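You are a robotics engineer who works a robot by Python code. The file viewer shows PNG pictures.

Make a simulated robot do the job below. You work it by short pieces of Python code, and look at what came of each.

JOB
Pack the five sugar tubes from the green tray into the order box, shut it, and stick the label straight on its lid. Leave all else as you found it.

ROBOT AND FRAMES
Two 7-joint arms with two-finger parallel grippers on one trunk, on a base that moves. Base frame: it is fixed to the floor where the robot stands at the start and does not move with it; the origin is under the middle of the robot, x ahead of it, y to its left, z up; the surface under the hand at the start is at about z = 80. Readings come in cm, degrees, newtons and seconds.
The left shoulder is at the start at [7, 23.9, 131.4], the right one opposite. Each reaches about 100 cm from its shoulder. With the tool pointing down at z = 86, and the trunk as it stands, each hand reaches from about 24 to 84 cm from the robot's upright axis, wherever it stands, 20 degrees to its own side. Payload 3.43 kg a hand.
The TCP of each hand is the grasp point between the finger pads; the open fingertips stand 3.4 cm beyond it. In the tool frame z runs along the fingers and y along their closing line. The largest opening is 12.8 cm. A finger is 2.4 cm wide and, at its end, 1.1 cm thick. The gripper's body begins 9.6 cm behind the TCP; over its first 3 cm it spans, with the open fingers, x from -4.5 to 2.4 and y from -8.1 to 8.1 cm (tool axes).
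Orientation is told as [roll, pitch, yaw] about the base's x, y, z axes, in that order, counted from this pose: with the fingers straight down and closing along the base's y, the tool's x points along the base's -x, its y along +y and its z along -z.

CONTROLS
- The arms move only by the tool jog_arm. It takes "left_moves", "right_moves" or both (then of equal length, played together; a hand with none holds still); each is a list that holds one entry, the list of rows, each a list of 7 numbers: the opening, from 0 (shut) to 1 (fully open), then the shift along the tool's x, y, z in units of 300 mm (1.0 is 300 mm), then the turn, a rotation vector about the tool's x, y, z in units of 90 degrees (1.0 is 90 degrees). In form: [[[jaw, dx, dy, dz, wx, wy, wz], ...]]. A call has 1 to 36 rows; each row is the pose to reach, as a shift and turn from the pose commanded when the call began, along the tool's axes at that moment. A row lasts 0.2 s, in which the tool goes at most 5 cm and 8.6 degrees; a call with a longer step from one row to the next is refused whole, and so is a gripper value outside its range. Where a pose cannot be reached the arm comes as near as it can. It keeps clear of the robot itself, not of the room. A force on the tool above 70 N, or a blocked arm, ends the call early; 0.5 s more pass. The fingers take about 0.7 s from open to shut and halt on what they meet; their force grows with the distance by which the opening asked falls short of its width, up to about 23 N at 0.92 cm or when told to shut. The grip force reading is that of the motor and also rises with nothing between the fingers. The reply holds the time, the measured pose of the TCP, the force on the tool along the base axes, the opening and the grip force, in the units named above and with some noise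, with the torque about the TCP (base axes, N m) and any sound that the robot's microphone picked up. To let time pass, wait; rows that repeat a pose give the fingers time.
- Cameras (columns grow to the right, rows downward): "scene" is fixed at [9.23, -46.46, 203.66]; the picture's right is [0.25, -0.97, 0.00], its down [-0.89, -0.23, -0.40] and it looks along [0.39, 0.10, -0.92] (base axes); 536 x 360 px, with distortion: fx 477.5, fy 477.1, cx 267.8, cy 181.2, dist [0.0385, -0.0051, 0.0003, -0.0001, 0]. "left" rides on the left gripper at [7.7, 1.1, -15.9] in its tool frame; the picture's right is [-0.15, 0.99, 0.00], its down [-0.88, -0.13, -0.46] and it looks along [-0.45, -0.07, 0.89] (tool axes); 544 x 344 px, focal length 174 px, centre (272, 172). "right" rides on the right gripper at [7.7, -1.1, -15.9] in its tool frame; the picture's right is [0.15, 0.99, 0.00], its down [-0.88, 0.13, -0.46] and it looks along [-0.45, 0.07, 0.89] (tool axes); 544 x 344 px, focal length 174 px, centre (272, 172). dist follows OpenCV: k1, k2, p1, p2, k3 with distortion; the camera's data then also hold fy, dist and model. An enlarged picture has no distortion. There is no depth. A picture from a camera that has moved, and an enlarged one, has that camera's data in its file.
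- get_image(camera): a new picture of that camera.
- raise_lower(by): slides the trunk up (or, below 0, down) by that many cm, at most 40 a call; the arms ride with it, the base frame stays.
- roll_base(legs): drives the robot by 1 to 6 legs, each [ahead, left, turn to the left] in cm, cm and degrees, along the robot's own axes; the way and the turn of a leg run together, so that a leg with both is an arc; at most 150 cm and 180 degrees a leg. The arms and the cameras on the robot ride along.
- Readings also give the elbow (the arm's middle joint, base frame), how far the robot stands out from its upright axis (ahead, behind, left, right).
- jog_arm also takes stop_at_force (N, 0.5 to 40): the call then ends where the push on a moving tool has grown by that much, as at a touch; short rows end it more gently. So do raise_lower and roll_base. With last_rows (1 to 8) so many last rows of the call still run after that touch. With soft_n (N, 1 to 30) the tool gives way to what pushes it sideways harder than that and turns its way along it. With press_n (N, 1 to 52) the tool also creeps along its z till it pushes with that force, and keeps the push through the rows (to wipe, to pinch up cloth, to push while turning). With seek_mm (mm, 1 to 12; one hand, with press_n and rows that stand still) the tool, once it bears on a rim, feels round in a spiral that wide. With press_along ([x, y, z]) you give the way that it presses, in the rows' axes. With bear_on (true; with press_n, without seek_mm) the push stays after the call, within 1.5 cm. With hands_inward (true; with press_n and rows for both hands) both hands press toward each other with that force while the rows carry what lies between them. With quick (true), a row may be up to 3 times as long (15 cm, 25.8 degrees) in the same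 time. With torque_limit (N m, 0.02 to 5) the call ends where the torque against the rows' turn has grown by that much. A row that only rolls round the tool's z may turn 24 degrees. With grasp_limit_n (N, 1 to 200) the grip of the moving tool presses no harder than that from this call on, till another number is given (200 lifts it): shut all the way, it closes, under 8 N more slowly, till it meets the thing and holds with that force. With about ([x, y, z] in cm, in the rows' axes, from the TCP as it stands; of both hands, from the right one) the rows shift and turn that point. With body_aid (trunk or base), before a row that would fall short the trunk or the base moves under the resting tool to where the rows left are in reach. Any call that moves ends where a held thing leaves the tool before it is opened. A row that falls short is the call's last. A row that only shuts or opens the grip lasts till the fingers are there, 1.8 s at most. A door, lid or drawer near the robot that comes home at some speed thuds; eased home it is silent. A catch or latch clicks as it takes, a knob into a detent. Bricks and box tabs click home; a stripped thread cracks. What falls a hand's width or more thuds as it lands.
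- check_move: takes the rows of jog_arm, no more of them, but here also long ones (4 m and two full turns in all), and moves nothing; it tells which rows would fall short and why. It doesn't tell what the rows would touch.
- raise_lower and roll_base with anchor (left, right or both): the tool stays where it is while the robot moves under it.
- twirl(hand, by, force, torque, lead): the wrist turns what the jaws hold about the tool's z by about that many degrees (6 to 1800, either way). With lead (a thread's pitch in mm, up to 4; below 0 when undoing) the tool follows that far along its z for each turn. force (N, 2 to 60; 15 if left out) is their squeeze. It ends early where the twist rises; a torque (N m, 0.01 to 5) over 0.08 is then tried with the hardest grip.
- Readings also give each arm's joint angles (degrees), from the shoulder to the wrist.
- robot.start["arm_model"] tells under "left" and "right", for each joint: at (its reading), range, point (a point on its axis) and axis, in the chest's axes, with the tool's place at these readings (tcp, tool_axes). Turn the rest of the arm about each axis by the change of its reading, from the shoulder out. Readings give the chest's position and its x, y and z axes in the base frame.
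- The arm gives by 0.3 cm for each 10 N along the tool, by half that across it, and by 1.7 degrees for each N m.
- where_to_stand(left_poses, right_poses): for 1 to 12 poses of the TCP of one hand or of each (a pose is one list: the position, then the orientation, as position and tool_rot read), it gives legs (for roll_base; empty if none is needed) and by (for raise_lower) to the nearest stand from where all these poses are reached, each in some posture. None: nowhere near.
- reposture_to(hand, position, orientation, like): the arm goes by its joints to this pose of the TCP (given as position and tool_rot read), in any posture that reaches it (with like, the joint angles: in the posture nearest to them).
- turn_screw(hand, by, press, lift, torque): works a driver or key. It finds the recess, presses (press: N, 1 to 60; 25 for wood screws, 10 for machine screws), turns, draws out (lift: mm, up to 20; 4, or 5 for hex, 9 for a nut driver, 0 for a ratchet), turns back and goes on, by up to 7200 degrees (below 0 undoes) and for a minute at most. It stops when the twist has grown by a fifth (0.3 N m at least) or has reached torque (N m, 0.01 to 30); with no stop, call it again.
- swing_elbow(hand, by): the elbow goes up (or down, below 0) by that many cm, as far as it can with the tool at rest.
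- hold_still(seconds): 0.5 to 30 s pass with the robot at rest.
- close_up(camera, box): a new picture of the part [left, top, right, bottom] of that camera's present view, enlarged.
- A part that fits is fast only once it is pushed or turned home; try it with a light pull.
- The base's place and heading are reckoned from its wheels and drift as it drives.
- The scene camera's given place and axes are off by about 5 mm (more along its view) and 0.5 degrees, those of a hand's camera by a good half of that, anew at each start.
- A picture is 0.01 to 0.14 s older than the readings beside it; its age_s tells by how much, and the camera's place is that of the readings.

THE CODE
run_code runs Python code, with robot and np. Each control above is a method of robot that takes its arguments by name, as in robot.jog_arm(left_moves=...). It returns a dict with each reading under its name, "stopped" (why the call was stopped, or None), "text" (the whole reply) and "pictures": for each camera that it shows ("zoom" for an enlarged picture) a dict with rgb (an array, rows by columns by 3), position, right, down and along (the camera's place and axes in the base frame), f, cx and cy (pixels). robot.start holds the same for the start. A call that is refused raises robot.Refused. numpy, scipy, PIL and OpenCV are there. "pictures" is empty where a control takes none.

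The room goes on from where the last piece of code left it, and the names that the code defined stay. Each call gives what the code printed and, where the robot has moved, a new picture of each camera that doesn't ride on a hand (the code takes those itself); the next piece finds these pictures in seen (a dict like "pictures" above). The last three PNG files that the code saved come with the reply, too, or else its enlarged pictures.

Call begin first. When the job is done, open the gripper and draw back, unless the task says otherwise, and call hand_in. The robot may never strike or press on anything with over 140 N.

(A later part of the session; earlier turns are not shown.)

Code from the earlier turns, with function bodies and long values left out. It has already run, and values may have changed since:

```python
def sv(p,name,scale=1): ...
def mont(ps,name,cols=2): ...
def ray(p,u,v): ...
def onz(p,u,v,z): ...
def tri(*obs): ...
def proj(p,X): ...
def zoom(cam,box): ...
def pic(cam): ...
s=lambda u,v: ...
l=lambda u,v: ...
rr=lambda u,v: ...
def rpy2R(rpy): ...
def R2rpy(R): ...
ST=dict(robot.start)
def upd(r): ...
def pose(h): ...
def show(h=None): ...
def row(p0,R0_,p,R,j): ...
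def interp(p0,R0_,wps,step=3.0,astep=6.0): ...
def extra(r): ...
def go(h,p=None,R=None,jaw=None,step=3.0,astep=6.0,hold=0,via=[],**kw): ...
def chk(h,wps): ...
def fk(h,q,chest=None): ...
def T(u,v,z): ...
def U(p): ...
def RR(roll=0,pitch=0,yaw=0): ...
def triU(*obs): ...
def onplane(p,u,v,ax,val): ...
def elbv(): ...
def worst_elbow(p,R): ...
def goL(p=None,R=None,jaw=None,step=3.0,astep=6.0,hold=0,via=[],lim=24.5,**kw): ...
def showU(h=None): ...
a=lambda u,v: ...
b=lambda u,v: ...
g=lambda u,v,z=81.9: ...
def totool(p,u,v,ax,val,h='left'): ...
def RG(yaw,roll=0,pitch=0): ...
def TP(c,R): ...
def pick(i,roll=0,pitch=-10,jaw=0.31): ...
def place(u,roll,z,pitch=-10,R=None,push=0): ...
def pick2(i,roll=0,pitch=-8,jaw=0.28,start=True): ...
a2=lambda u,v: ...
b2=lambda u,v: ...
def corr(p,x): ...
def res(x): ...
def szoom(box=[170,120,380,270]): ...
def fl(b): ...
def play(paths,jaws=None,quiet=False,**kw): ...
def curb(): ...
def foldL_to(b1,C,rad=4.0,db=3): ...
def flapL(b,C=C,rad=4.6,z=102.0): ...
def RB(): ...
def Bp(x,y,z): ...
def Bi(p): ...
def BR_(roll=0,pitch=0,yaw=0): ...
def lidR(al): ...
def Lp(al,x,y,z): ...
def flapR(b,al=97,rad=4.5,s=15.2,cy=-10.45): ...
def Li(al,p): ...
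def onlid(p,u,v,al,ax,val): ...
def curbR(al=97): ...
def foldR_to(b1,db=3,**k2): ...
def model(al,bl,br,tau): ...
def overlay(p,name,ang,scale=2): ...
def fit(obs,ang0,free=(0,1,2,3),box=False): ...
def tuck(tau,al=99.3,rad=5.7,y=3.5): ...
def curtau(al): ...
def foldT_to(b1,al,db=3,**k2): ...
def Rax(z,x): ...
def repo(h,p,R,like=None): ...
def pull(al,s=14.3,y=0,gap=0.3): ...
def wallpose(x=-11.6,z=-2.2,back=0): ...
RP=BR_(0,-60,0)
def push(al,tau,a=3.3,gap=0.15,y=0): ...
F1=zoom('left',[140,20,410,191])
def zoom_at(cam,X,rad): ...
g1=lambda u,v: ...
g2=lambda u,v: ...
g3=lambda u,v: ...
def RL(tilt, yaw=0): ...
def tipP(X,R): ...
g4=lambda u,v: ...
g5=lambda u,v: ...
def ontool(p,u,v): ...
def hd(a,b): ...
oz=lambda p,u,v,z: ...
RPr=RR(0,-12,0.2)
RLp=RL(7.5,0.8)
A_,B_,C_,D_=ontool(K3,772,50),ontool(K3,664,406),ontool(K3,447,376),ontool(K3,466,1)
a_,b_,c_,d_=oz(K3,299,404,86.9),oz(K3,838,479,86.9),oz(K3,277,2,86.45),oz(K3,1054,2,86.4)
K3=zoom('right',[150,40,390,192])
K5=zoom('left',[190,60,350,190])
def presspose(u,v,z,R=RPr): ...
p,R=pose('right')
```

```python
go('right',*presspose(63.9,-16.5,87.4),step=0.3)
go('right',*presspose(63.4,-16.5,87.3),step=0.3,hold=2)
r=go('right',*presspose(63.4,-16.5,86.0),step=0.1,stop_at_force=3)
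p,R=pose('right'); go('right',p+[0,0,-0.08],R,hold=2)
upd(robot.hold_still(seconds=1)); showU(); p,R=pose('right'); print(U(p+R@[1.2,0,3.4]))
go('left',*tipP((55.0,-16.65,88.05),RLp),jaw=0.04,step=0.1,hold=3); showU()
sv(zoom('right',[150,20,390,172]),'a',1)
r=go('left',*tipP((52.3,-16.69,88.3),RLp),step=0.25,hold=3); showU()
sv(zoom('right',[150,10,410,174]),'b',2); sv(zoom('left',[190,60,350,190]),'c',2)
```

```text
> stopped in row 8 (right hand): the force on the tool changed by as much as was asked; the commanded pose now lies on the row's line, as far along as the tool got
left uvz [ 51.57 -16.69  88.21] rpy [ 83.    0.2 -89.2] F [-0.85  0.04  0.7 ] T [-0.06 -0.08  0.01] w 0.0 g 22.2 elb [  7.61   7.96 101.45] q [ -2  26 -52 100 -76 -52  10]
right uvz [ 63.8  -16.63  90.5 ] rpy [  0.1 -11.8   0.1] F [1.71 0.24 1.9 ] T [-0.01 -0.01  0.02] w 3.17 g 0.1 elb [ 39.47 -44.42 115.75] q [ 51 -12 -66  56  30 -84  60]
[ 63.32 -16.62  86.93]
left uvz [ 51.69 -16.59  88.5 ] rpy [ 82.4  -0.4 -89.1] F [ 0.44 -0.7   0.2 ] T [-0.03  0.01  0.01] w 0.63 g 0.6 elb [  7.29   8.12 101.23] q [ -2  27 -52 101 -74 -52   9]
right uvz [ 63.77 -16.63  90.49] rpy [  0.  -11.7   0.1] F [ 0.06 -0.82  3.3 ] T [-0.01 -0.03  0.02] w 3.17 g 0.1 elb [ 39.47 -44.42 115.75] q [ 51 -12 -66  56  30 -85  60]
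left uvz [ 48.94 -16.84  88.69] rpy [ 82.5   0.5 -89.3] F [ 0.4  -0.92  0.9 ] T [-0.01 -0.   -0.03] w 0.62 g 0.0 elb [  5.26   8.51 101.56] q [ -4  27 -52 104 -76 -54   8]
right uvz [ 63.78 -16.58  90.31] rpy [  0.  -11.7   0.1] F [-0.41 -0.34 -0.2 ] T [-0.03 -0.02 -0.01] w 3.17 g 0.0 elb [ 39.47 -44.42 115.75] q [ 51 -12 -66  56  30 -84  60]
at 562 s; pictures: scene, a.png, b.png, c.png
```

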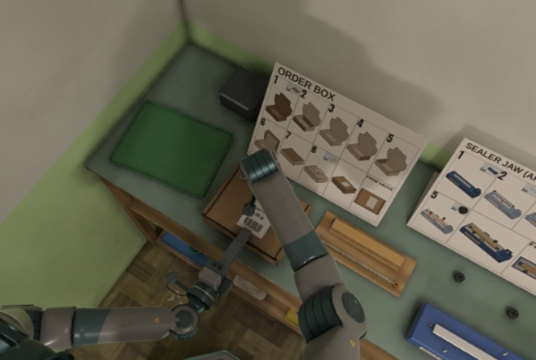

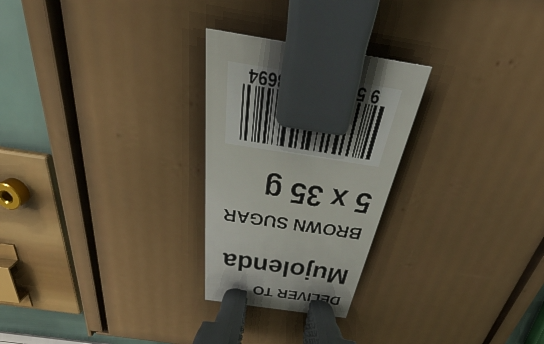

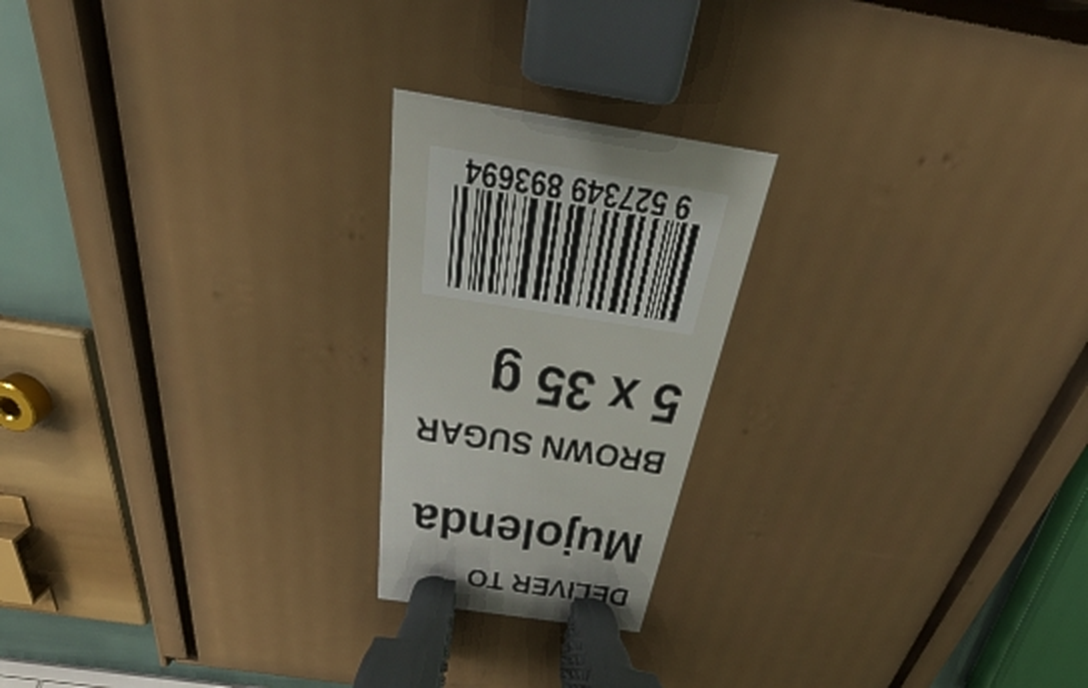

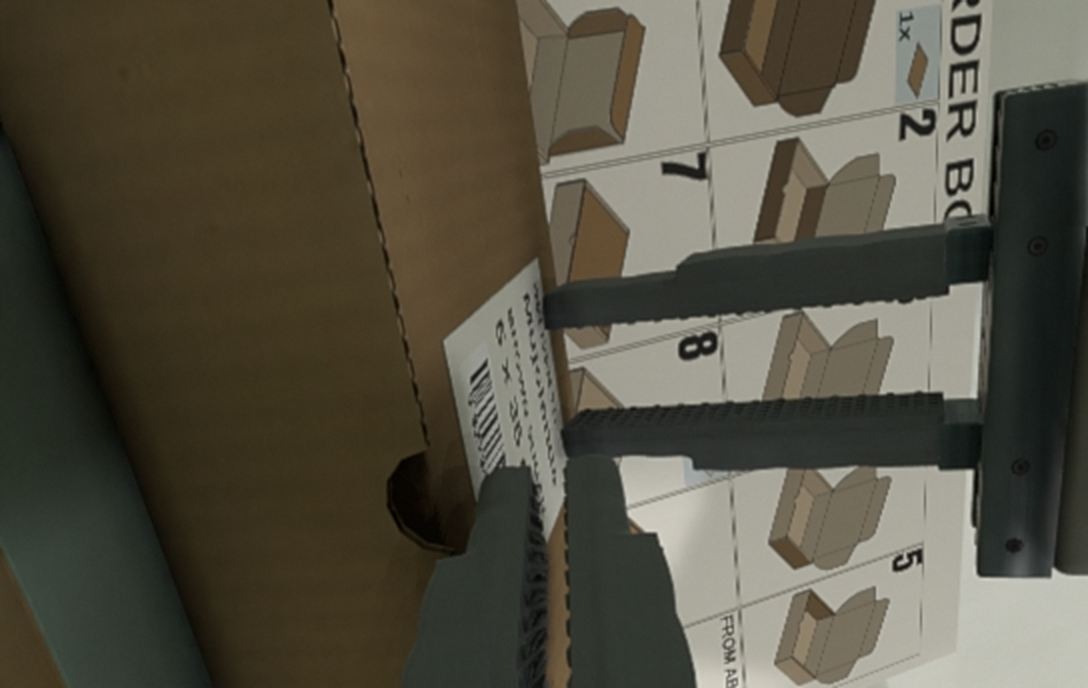

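```python
goL(*tipP((45,-16.7,89.5),RLp),step=1.5)
def presslabel(u,F=7,jaw=None,v=-16.55):
    zs=86.75-(64-u)*0.033
    p,R=pose('right'); go('right',p+[0,0,0.8],R,step=0.4)
    go('right',*presspose(u,v,zs+0.6),step=1.0,hold=2,jaw=jaw)
    r=go('right',*presspose(u,v,zs-0.6),step=0.1,stop_at_force=3)
    p,R=pose('right'); z0=(p+R@[1.2,0,3.4])[2]
    r=go('right',p,R,hold=8,press_n=F)
    p,R=pose('right'); print('u',u,'touch z',round(z0,2),'pressed z',round((p+R@[1.2,0,3.4])[2],2),U(ST['right_wrist_force']))
presslabel(63.0,jaw=0.3)
presslabel(58.7)
sv(zoom('left',[170,40,370,190]),'a',2)
```

```text
> stopped in row 9 (right hand): the force on the tool changed by as much as was asked; the commanded pose now lies on the row's line, as far along as the tool got
u 63.0 touch z 86.77 pressed z 86.74 [-1.71  0.08  7.6 ]
  > stopped in row 8 (right hand): the force on the tool changed by as much as was asked; the commanded pose now lies on the row's line, as far along as the tool got
u 58.7 touch z 86.57 pressed z 86.55 [-0.99 -1.48  8.1 ]
at 576 s; pictures: scene, a.png
```

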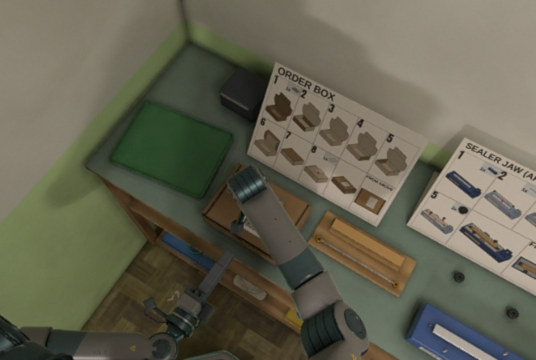

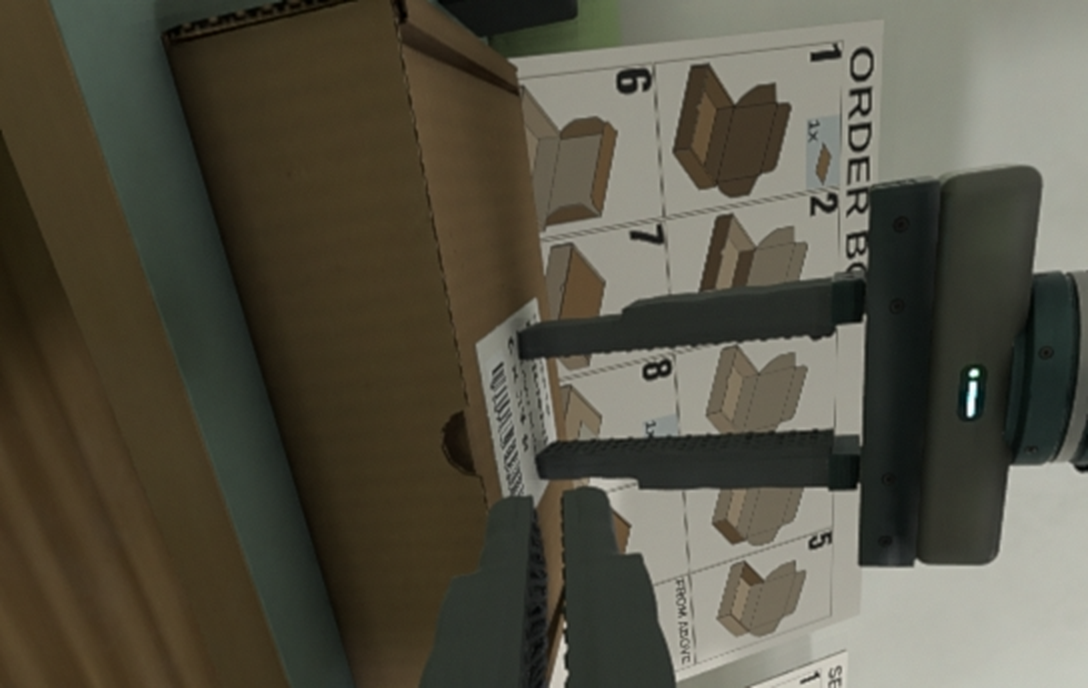

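```python
presslabel(54.3)
print('front wall top',oz(F1,186,229,86.6),oz(F1,813,114,86.6),'side ends',oz(F1,180,246,86.6),oz(F1,827,128,86.6))
presslabel(57.0,F=8)
p,R=pose('right'); go('right',p,R,hold=3,press_n=8,bear_on=True); showU('right')
W0=szoom([185,195,245,235]); 
goL(*tipP((46.5,-15.3,84.3),RL(7.5,0.2)),jaw=0.0,step=1.2,hold=2)
r=go('left',*tipP((50.2,-15.3,84.3),RL(7.5,0.2)),step=0.12,stop_at_force=2.5); p,R=pose('left'); print(U(p+R[:,2]*3.4)); showU()
W1=szoom([185,195,245,235]); mont([W0,W1],'a'); sv(pic('right'),'b',2)
```

```text
> stopped in row 9 (right hand): the force on the tool changed by as much as was asked; the commanded pose now lies on the row's line, as far along as the tool got
u 54.3 touch z 86.54 pressed z 86.5 [-2.29 -1.37  6.6 ]
front wall top [ 49.64 -26.7   86.6 ] [49.55 -4.02 86.6 ] side ends [ 50.13 -27.13  86.6 ] [50.03 -3.52 86.6 ]
  > stopped in row 9 (right hand): the force on the tool changed by as much as was asked; the commanded pose now lies on the row's line, as far along as the tool got
u 57.0 touch z 86.58 pressed z 86.55 [-1.66 -2.01  9.  ]
right uvz [ 57.51 -16.55  90.13] rpy [  0.  -12.   -0.1] F [-2.16 -1.75  7.8 ] T [-0.08  0.08 -0.02] w 3.87 g 0.1 elb [ 36.93 -46.68 111.86] q [ 44  -9 -66  70  26 -92  65]
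  > stopped in row 30 (left hand): the force on the tool changed by as much as was asked; the commanded pose now lies on the row's line, as far along as the tool got
[ 49.65 -15.21  84.38]
left uvz [ 46.28 -15.22  84.82] rpy [ 82.5  -0.3 -89.7] F [ 0.6  -0.54 -0.5 ] T [-0.03  0.   -0.02] w 0.02 g 4.6 elb [  4.14   9.02 101.75] q [ -7  28 -53  98 -84 -53  18]
right uvz [ 57.53 -16.53  90.13] rpy [  0. -12.   0.] F [-1.97 -1.06  6.7 ] T [-0.06  0.09 -0.02] w 3.87 g 0.1 elb [ 36.71 -46.59 112.06] q [ 44 -10 -66  70  26 -92  65]
STOPPED stopped in row 30 (left hand): the force on the tool changed by as much as was asked; the commanded pose now lies on the row's line, as far along as the tool got
at 598 s; pictures: scene, a.png, b.png
```

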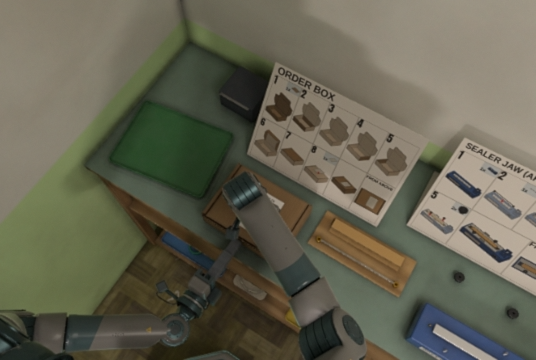

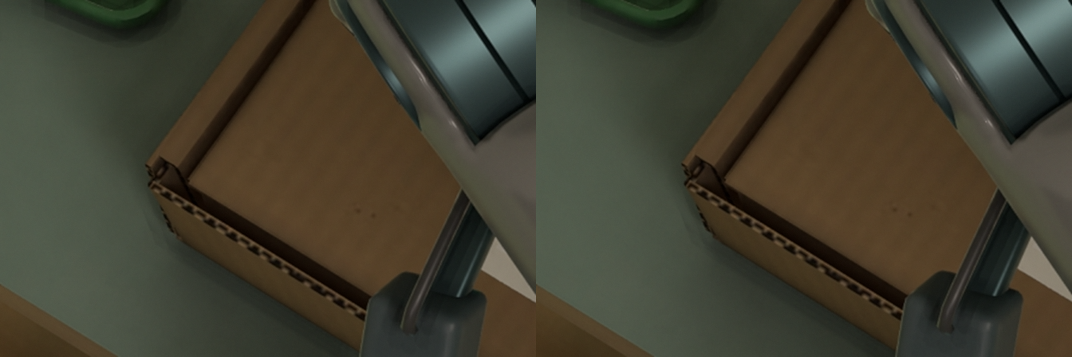

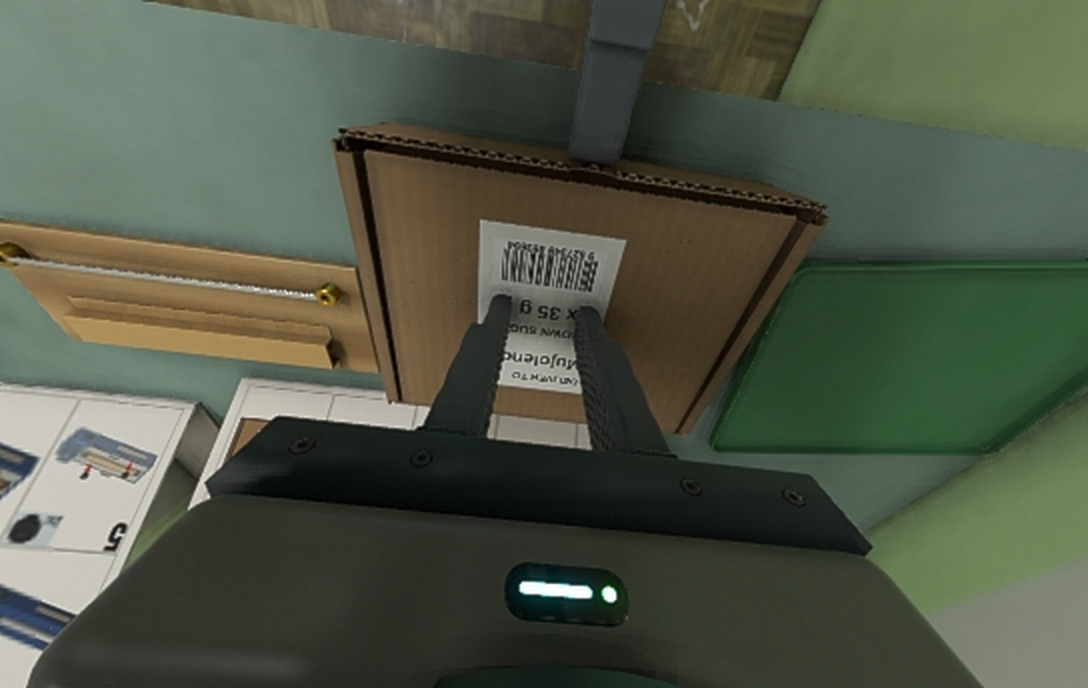

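```python
Ws=[W0]
for u in (49.85,50.0,50.15):
    go('left',*tipP((u,-15.3,84.35),RL(7.5,0.2)),step=0.08,hold=3)
    upd(robot.hold_still(seconds=0.6)); p,R=pose('left'); F=U(ST['left_wrist_force']); print(u,U(p+R[:,2]*3.4),F,U(ST['right_wrist_force']))
    Ws.append(szoom([185,195,245,235]))
    if F[0]<-5: break
mont(Ws,'a'); sv(zoom('right',[150,30,430,207]),'b',2)
```

```text
49.85 [ 49.84 -15.4   84.47] [-3.81  1.71  2.2 ] [-1.19 -2.17  8.  ]
50.0 [ 49.84 -15.28  84.35] [-5.74  1.81  3.3 ] [ 0.75 -1.65  7.6 ]
at 602 s; pictures: scene, a.png, b.png
```

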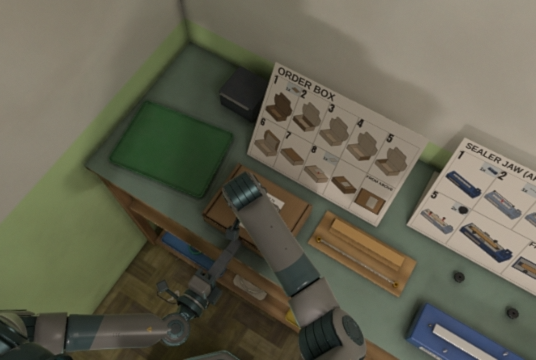

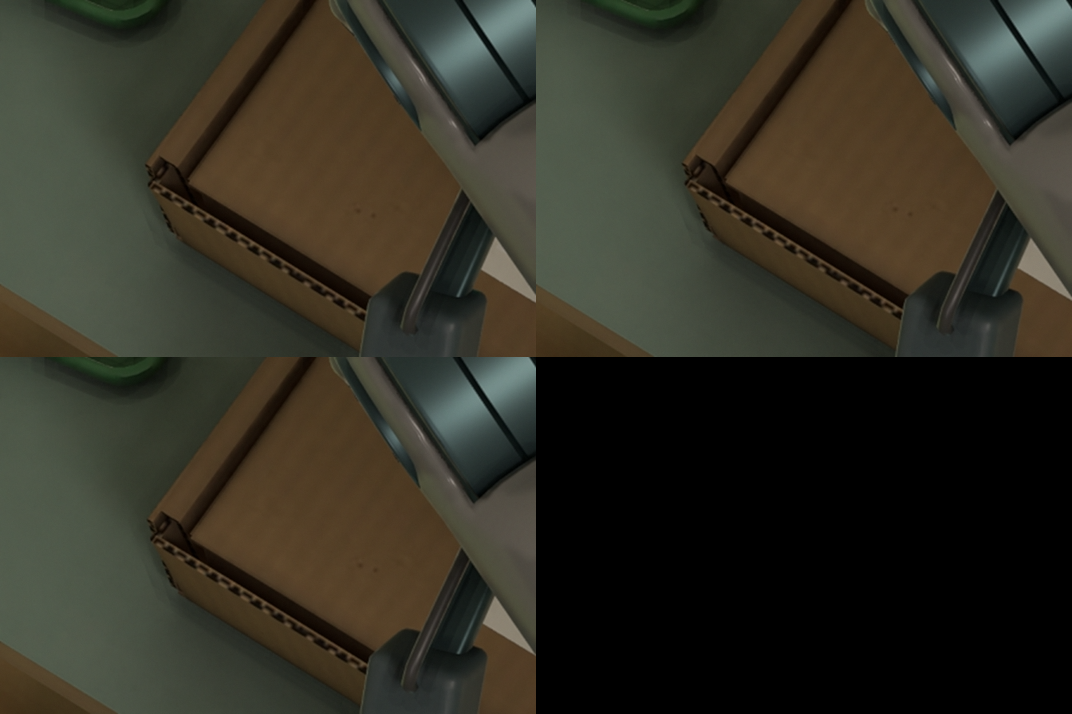

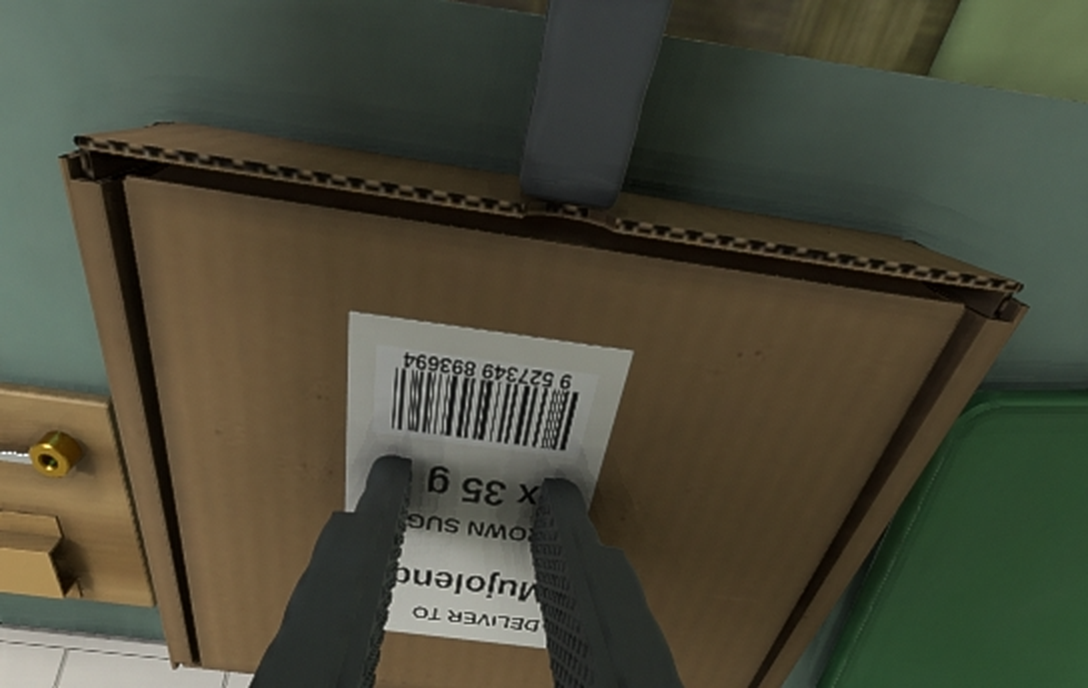

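```python
goL(*tipP((44,-15.3,85),RL(7.5,0.2)),step=0.8)
p,R=pose('right'); go('right',p+[0,0,1.5],R,step=0.4)
go('right',T(57.6,-16.5,93),RR(0,0,0),step=1,hold=3); showU('right')
def bright(p,g=0.5): 
    return {'rgb':(255*(p['rgb']/255.)**g).astype(np.uint8)}
Q1=zoom_at('right',T(50,-15.3,86),4.5); Q2=zoom_at('right',T(50,-25,86),3); Q3=zoom_at('right',T(50,-5,86),3)
print(U(Q1['position']))
sv(bright(Q1),'a',2); sv(bright(Q2),'b',2); sv(bright(Q3),'c',2)
```

```text
right uvz [ 57.51 -16.33  93.18] rpy [-0.1  0.1 -0.1] F [-0.28  0.22 -0.8 ] T [0.02 0.03 0.  ] w 3.87 g 0.0 elb [ 38.71 -44.67 114.76] q [ 48 -12 -60  63  35 -98  60]
[ 49.88 -17.48 109.05]
at 607 s; pictures: scene, a.png, b.png, c.png
```

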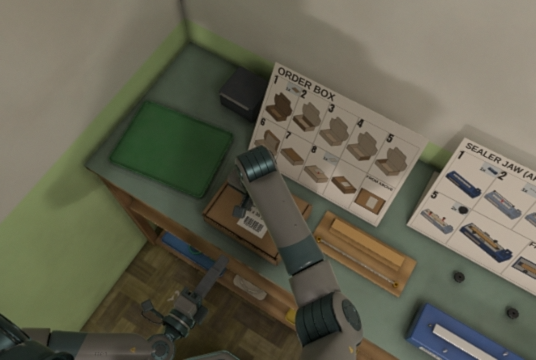

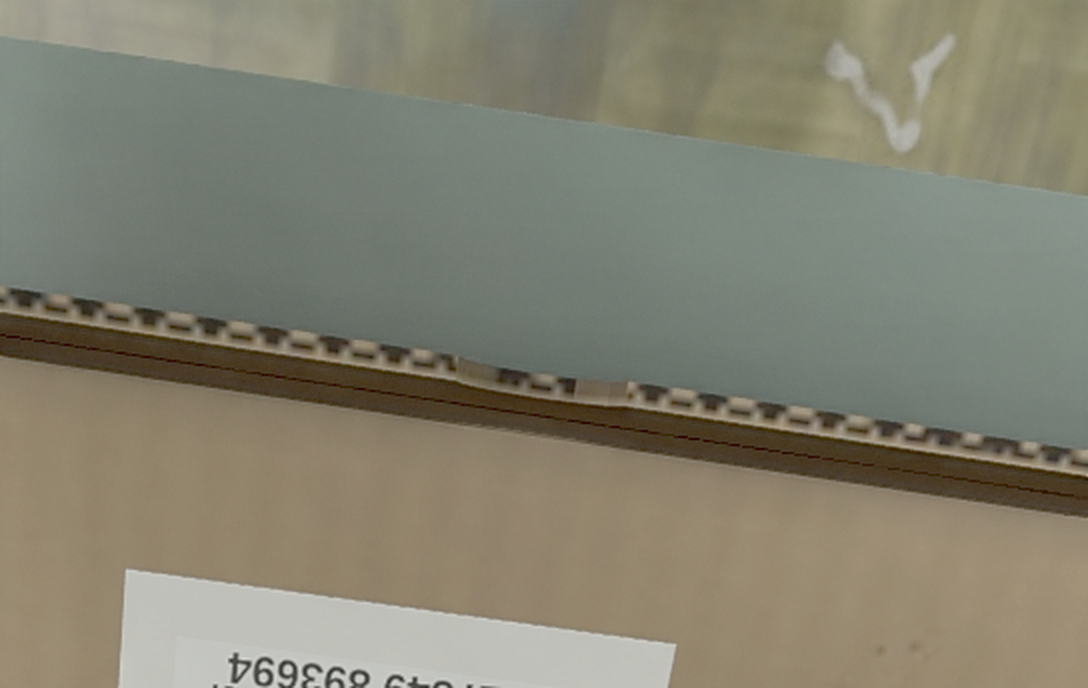

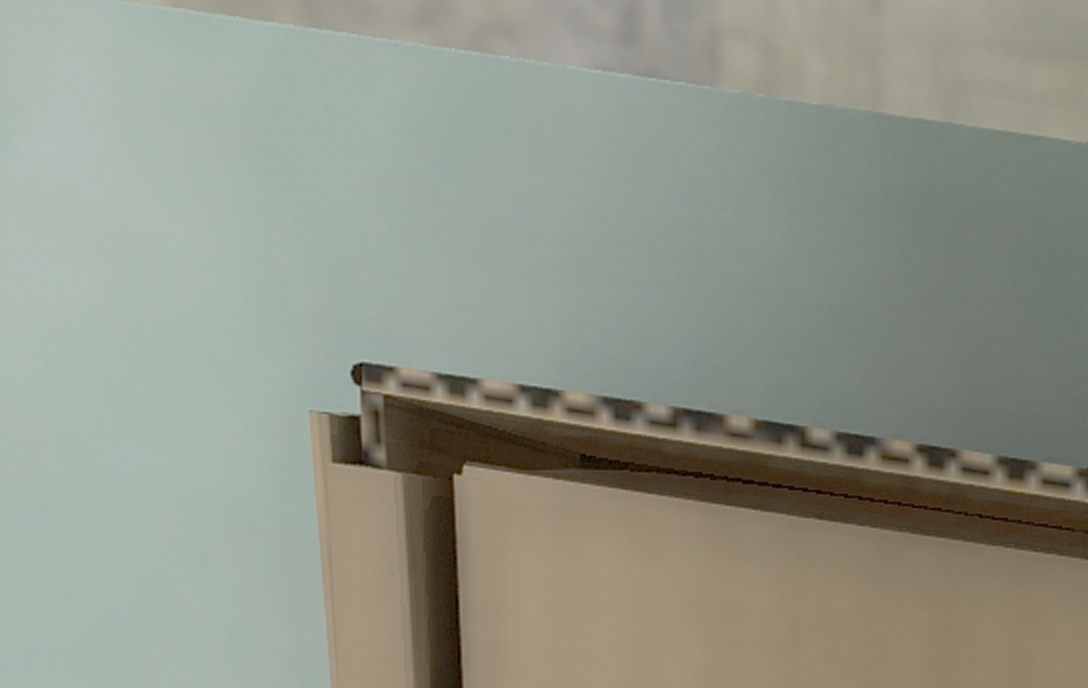

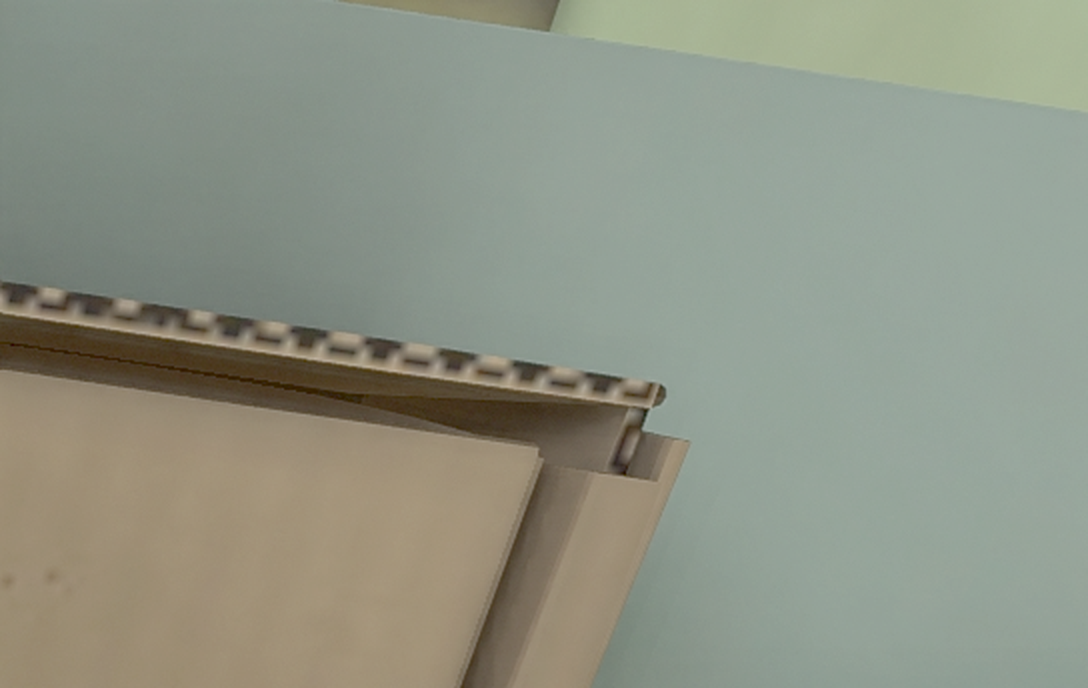

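```python
t_=oz(Q1,800,427,86.6); b_=oz(Q1,800,456,80.8); print('inner top',t_,'inner bottom',b_,'lean',np.degrees(np.arctan2(b_[0]-t_[0],5.8)))
go('right',T(52,-35,104),RR(0,-30,0),via=[(T(56,-20,101),RR(0,-10,0))]); 
go('right',T(44,-40,100),RR(0,-55,0)); showU('right')
goL(T(46,-13,100),RL(35),via=[tipP((44,-15,93),RL(12))],jaw=0.62); showU('left')
goL(T(60,-15.3,102),RR(0,-10,-30)); 
RB_=RR(0,2,0.2)
goL(T(70.2,-15.3,93),RB_,via=[(T(68,-15.3,99),RB_)],hold=1); showU('left')
Z1=zoom('left',[130,10,430,200]); sv(Z1,'a',2)
print(oz(Z1,544,344,86.8))
```

```text
inner top [ 50.38 -11.98  86.6 ] inner bottom [ 50.93 -10.44  80.8 ] lean 5.444728276968276
right uvz [ 43.92 -39.9  100.03] rpy [  0.2 -55.1  -0.3] F [-0.1  -0.66  0.  ] T [0. 0. 0.] w 3.87 g 0.1 elb [ 33.   -72.53 110.31] q [  41   26  -99  135  -19 -110   92]
left uvz [ 46.02 -12.96  99.79] rpy [ 54.8   0.  -90.4] F [-0.03  0.1   0.9 ] T [ 0.04  0.03 -0.01] w 8.0 g 0.1 elb [  9.86  14.93 105.25] q [  2  37 -47 139 -20 -80 -32]
left uvz [ 70.01 -15.26  93.05] rpy [-0.2  1.7  0. ] F [-0.6   0.54 -0.6 ] T [ 0.    0.03 -0.04] w 8.0 g 0.0 elb [ 40.28  -0.25 115.74] q [ 50  15 -46  65  42 -97  31]
[ 64.62 -13.63  86.8 ]
at 619 s; pictures: scene, a.png
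```

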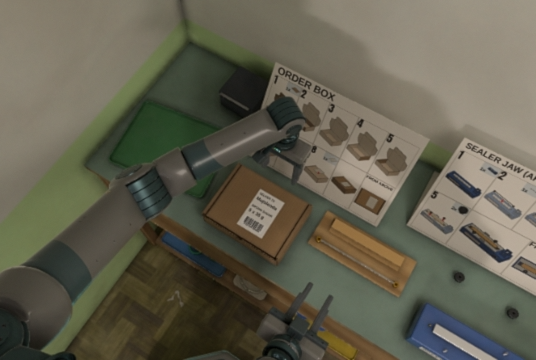

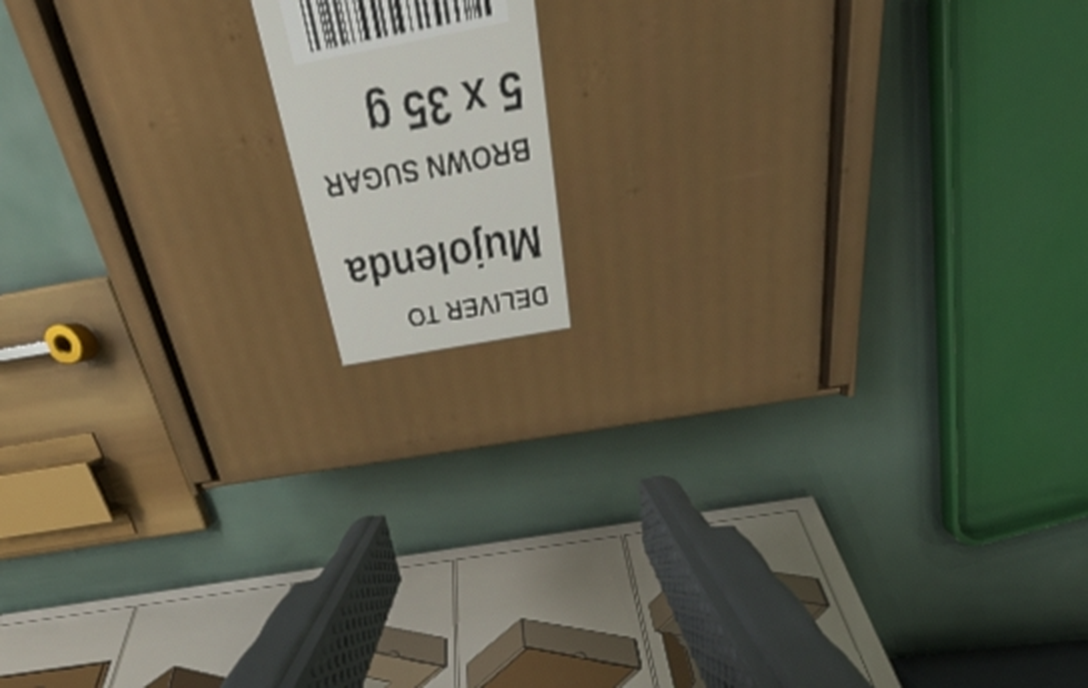

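```python
e1,e2=oz(Z1,300,474,86.75),oz(Z1,750,404,86.75); print('rear edge',e1,e2,'sheet',oz(Z1,600,521,80.4))
ub=(e1[0]+e2[0])/2
def back(u,z): return T(u,-15.3,z)-RB_@np.array([1.2,0,3.4]),RB_
r=go('left',*back(ub+0.9,81.7),step=0.6,stop_at_force=3)
r=go('left',*back(ub+0.1,81.7),step=0.15,hold=2); showU('left')
def fpush(u,z=85.7): return T(u,-15.3,z)-RP@np.array([-1.2,0,3.4]),RP
RP=RR(0,-62,0.2)
go('right',*fpush(46),via=[fpush(43,90)],jaw=0.62,hold=2); showU('right')
r=go('right',*fpush(50.6),step=0.15,stop_at_force=3)
p,R=pose('right'); u0=U(p+R@[-1.2,0,3.4])[0]; print('touch',u0)
Ws=[szoom([185,195,245,235])]
for du in np.arange(0.15,1.3,0.15):
    go('right',*fpush(u0+du),step=0.08,hold=3); upd(robot.hold_still(seconds=0.6))
    p,R=pose('right'); F=U(ST['right_wrist_force']); print(round(du,2),U(p+R@[-1.2,0,3.4]),F,U(ST['left_wrist_force']))
    Ws.append(szoom([185,195,245,235]))
    if F[0]<-11: break
mont([w['rgb'][120:300,100:368] for w in Ws],'a',cols=4)
```

```text
rear edge [ 67.73 -22.93  86.75] [67.57 -6.86 86.75] sheet [ 73.44 -11.81  80.4 ]
left uvz [ 69.23 -15.16  85.04] rpy [-0.1  1.9  0.4] F [ 1.33  0.12 -0.3 ] T [-0.02 -0.08 -0.01] w 8.0 g 0.1 elb [ 38.94  -1.79 113.13] q [ 46  13 -46  56  40 -88  28]
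right uvz [ 42.34 -15.08  86.24] rpy [ -0.2 -61.9   0.3] F [-0.22  0.35 -0.1 ] T [0.01 0.03 0.02] w 7.87 g 0.0 elb [ 20.09 -48.92 101.18] q [ 18  -6 -90  83 -44 -90  90]
  > stopped in row 29 (right hand): the force on the tool changed by as much as was asked; the commanded pose now lies on the row's line, as far along as the tool got
touch 49.77621576624854
0.15 [ 49.92 -15.23  85.82] [-3.07 -0.58 -1.2 ] [ 2.75 -0.37 -0.7 ]
0.3 [ 49.98 -15.35  85.74] [-4.37 -0.47  0.6 ] [2.72 0.04 0.1 ]
0.45 [ 50.11 -15.23  85.55] [-5.55 -1.7   2.7 ] [ 3.67  0.04 -0.5 ]
0.6 [ 50.35 -15.31  85.75] [-5.46  1.27  0.8 ] [ 4.81 -0.23  0.6 ]
0.75 [ 50.45 -15.35  85.79] [-6.9  -0.14  0.6 ] [ 6.41 -0.65 -0.5 ]
0.9 [ 50.68 -15.13  85.66] [-11.2  -0.8   2.4] [8.95 0.28 0.  ]
at 646 s; pictures: scene, a.png
```

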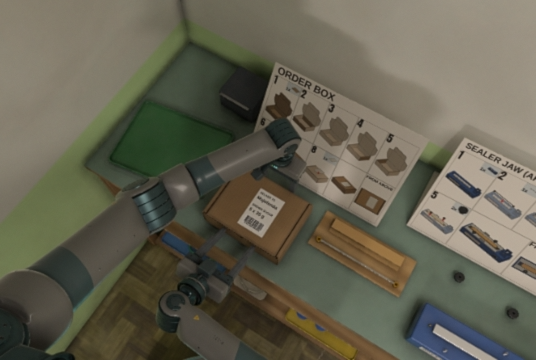

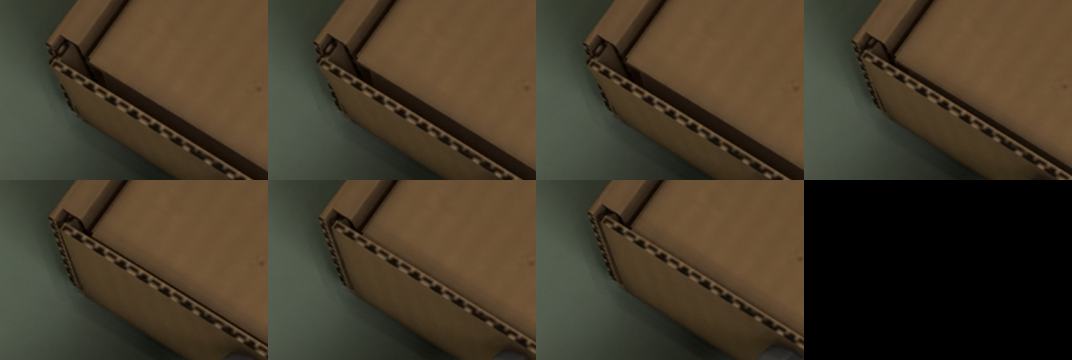

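```python
go('right',*fpush(49.3),step=0.12)
go('right',*fpush(45),step=1)
go('left',*back(ub+1.0,82),step=0.3)
goL(T(69,-15.3,97),RB_,step=1.5)
goL(T(60,-15.2,100),RR(0,0,0),jaw=1.0,hold=2)
go('right',T(42,-42,100),RR(0,-55,0),via=[(T(38,-20,94),RP)])
upd(robot.hold_still(seconds=3))
F2=zoom('left',[140,20,410,191]); sv(F2,'a',2)
mont([szoom([185,195,245,235]),szoom([250,235,310,275])],'b')
```

```text
at 662 s; pictures: scene, a.png, b.png
```

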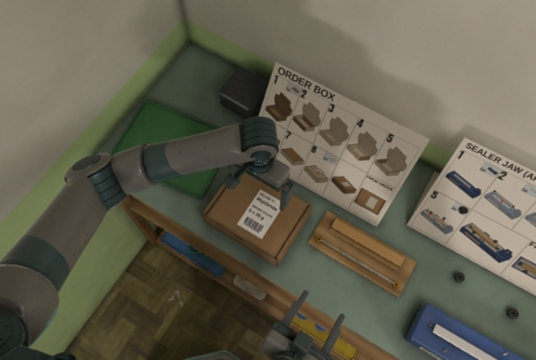

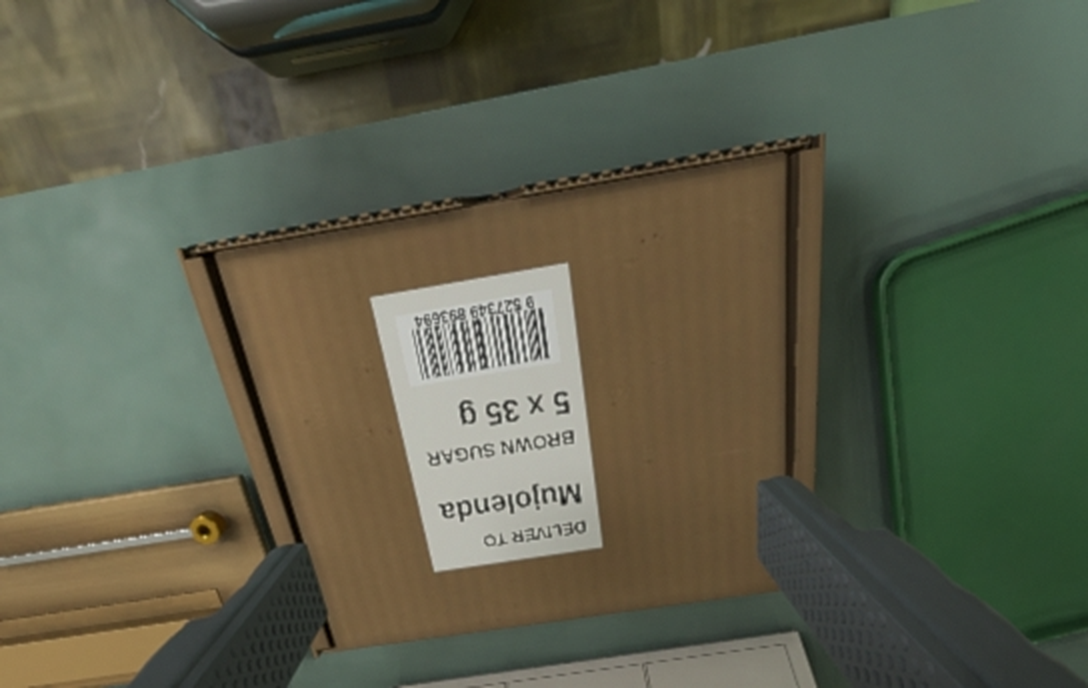

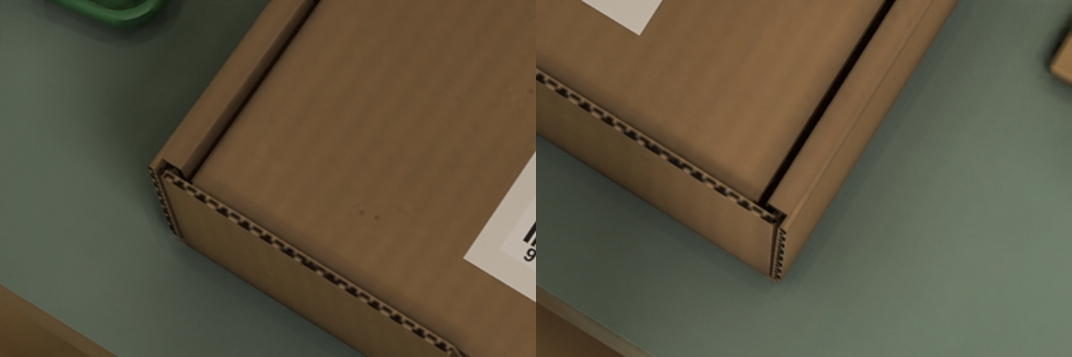

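```python
def lidpt(p,u,v):
    o,d=ray(p,u/2,v/2); o=U(o); d=U(d); n=np.array([-0.025,0,1]); return o+d*((np.array([59,-15,86.6])-o)@n)/(d@n)
Ls=[lidpt(F2,*x) for x in [(370,297),(568,263),(602,548),(434,572)]]
Bs=[lidpt(F2,*x) for x in [(215,253),(786,152),(333,647)]]
print('label',np.array(Ls),hd(Ls[0],Ls[3]),hd(Ls[1],Ls[2]),hd(Ls[0],Ls[1])-90,'centre',np.mean(Ls,0)); print('lid',np.array(Bs),hd(Bs[0],Bs[2]),hd(Bs[0],Bs[1])-90)
T0=szoom([215,175,305,245])
Rd=RR(0,0,0)
goL(T(58.8,-16.55,91),Rd,jaw=0.25,step=1.5,hold=2)
r=go('left',T(58.8,-16.55,89.4),Rd,step=0.1,stop_at_force=2.5)
p,R=pose('left'); r=go('left',p,R,hold=6,press_n=8); showU('left')
p,R=pose('left'); r=go('left',p,R,hold=3,press_n=2.5)
p,R=pose('left'); r=go('left',p+T(-0.6,0,0),R,step=0.08,press_n=2.5); showU('left')
p,R=pose('left'); go('left',p+[0,0,1.5],R,step=0.4)
goL(T(60,-15.2,100),RR(0,0,0),jaw=1.0,hold=3)
F3=zoom('left',[140,20,410,191]); sv(F3,'a',2)
```

```text
label [[ 52.87 -20.6   86.45]
 [ 52.82 -12.93  86.45]
 [ 64.36 -12.84  86.73]
 [ 64.4  -20.51  86.73]] 0.42 0.42 0.3499999999999943 centre [ 58.61 -16.72  86.59]
lid [[ 50.55 -25.98  86.39]
 [ 50.45  -4.83  86.39]
 [ 67.48 -26.08  86.81]] -0.36 0.269999999999996
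  > stopped in row 14 (left hand): the force on the tool changed by as much as was asked; the commanded pose now lies on the row's line, as far along as the tool got
left uvz [ 58.75 -16.67  89.98] rpy [ 0.  -0.1 -0. ] F [-0.85  0.04  7.3 ] T [ 0.04 -0.05 -0.01] w 3.19 g 0.0 elb [ 34.94   7.7  112.98] q [ 43  26 -59  90  49 -95  50]
left uvz [ 58.25 -16.59  89.95] rpy [ 0.  -0.1 -0. ] F [0.92 0.09 2.1 ] T [-0.03 -0.08 -0.01] w 3.23 g 0.1 elb [ 34.81   7.99 112.98] q [ 43  27 -59  92  49 -95  51]
at 675 s; pictures: scene, a.png
```

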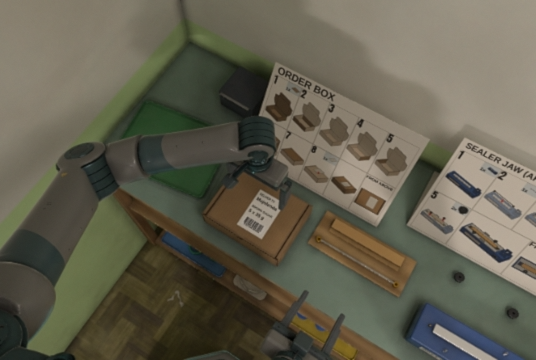

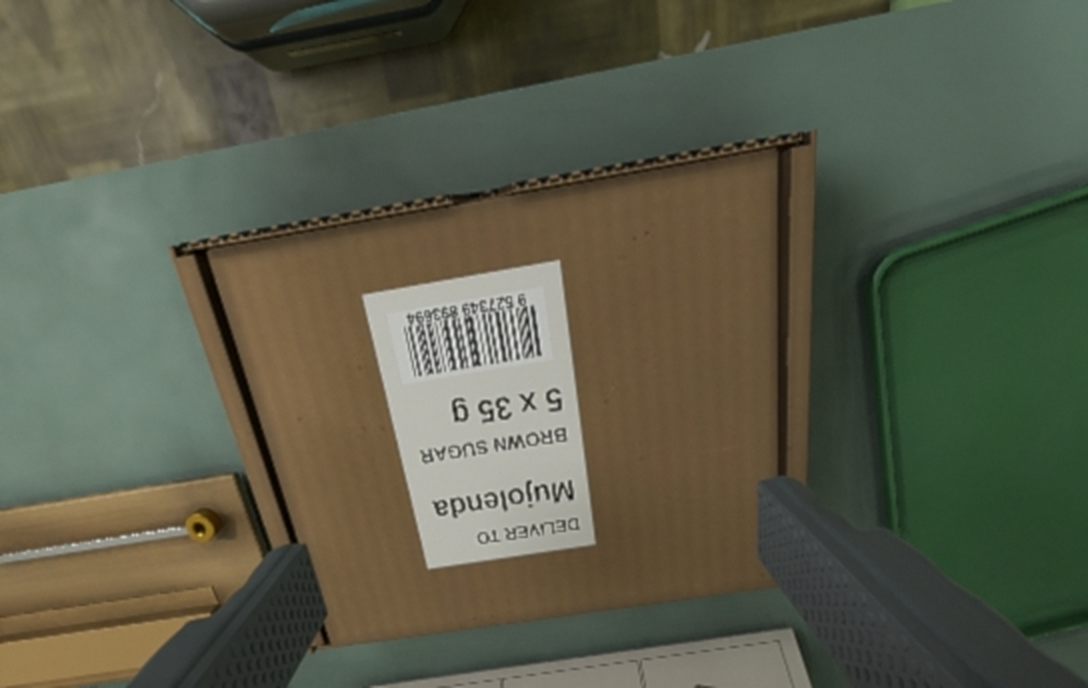

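```python
goL(T(44,-8,104),RR(0,-20,0),via=[(T(55,-15,105),RR(0,-5,0))],jaw=1.0); 
go('right',T(40,-45,102),RR(0,-50,0),jaw=1.0,hold=2)
upd(robot.hold_still(seconds=20)); showU()
Sf=pic('scene'); mont([robot.start['pictures']['scene'],Sf],'a')
sv(zoom('scene',[180,145,340,275]),'b',2)
sv(zoom('scene',[90,55,300,205]),'c',2)
```

```text
> right hand out of reach, approached as far as the arm can: row 2 (row 2: joint 4 at its end (1 is at the shoulder); short by 0.8 cm and 1.0 degrees)
left uvz [ 43.87  -7.89 104.03] rpy [ -0.1 -19.8   0.1] F [ 1.26 -0.64  1.  ] T [-0.02  0.    0.02] w 12.77 g 0.0 elb [ 25.89  24.09 122.16] q [ 43  54 -66 142  42 -96  76]
right uvz [ 40.25 -44.34 101.61] rpy [ -0.4 -50.9   0.3] F [-0.51 -0.06  0.7 ] T [-0.01 -0.    0.  ] w 12.75 g 0.0 elb [ 18.01 -75.69 103.97] q [  15   30  -72  144  -27 -104   66]
at 698 s; pictures: scene, a.png, b.png, c.png
```

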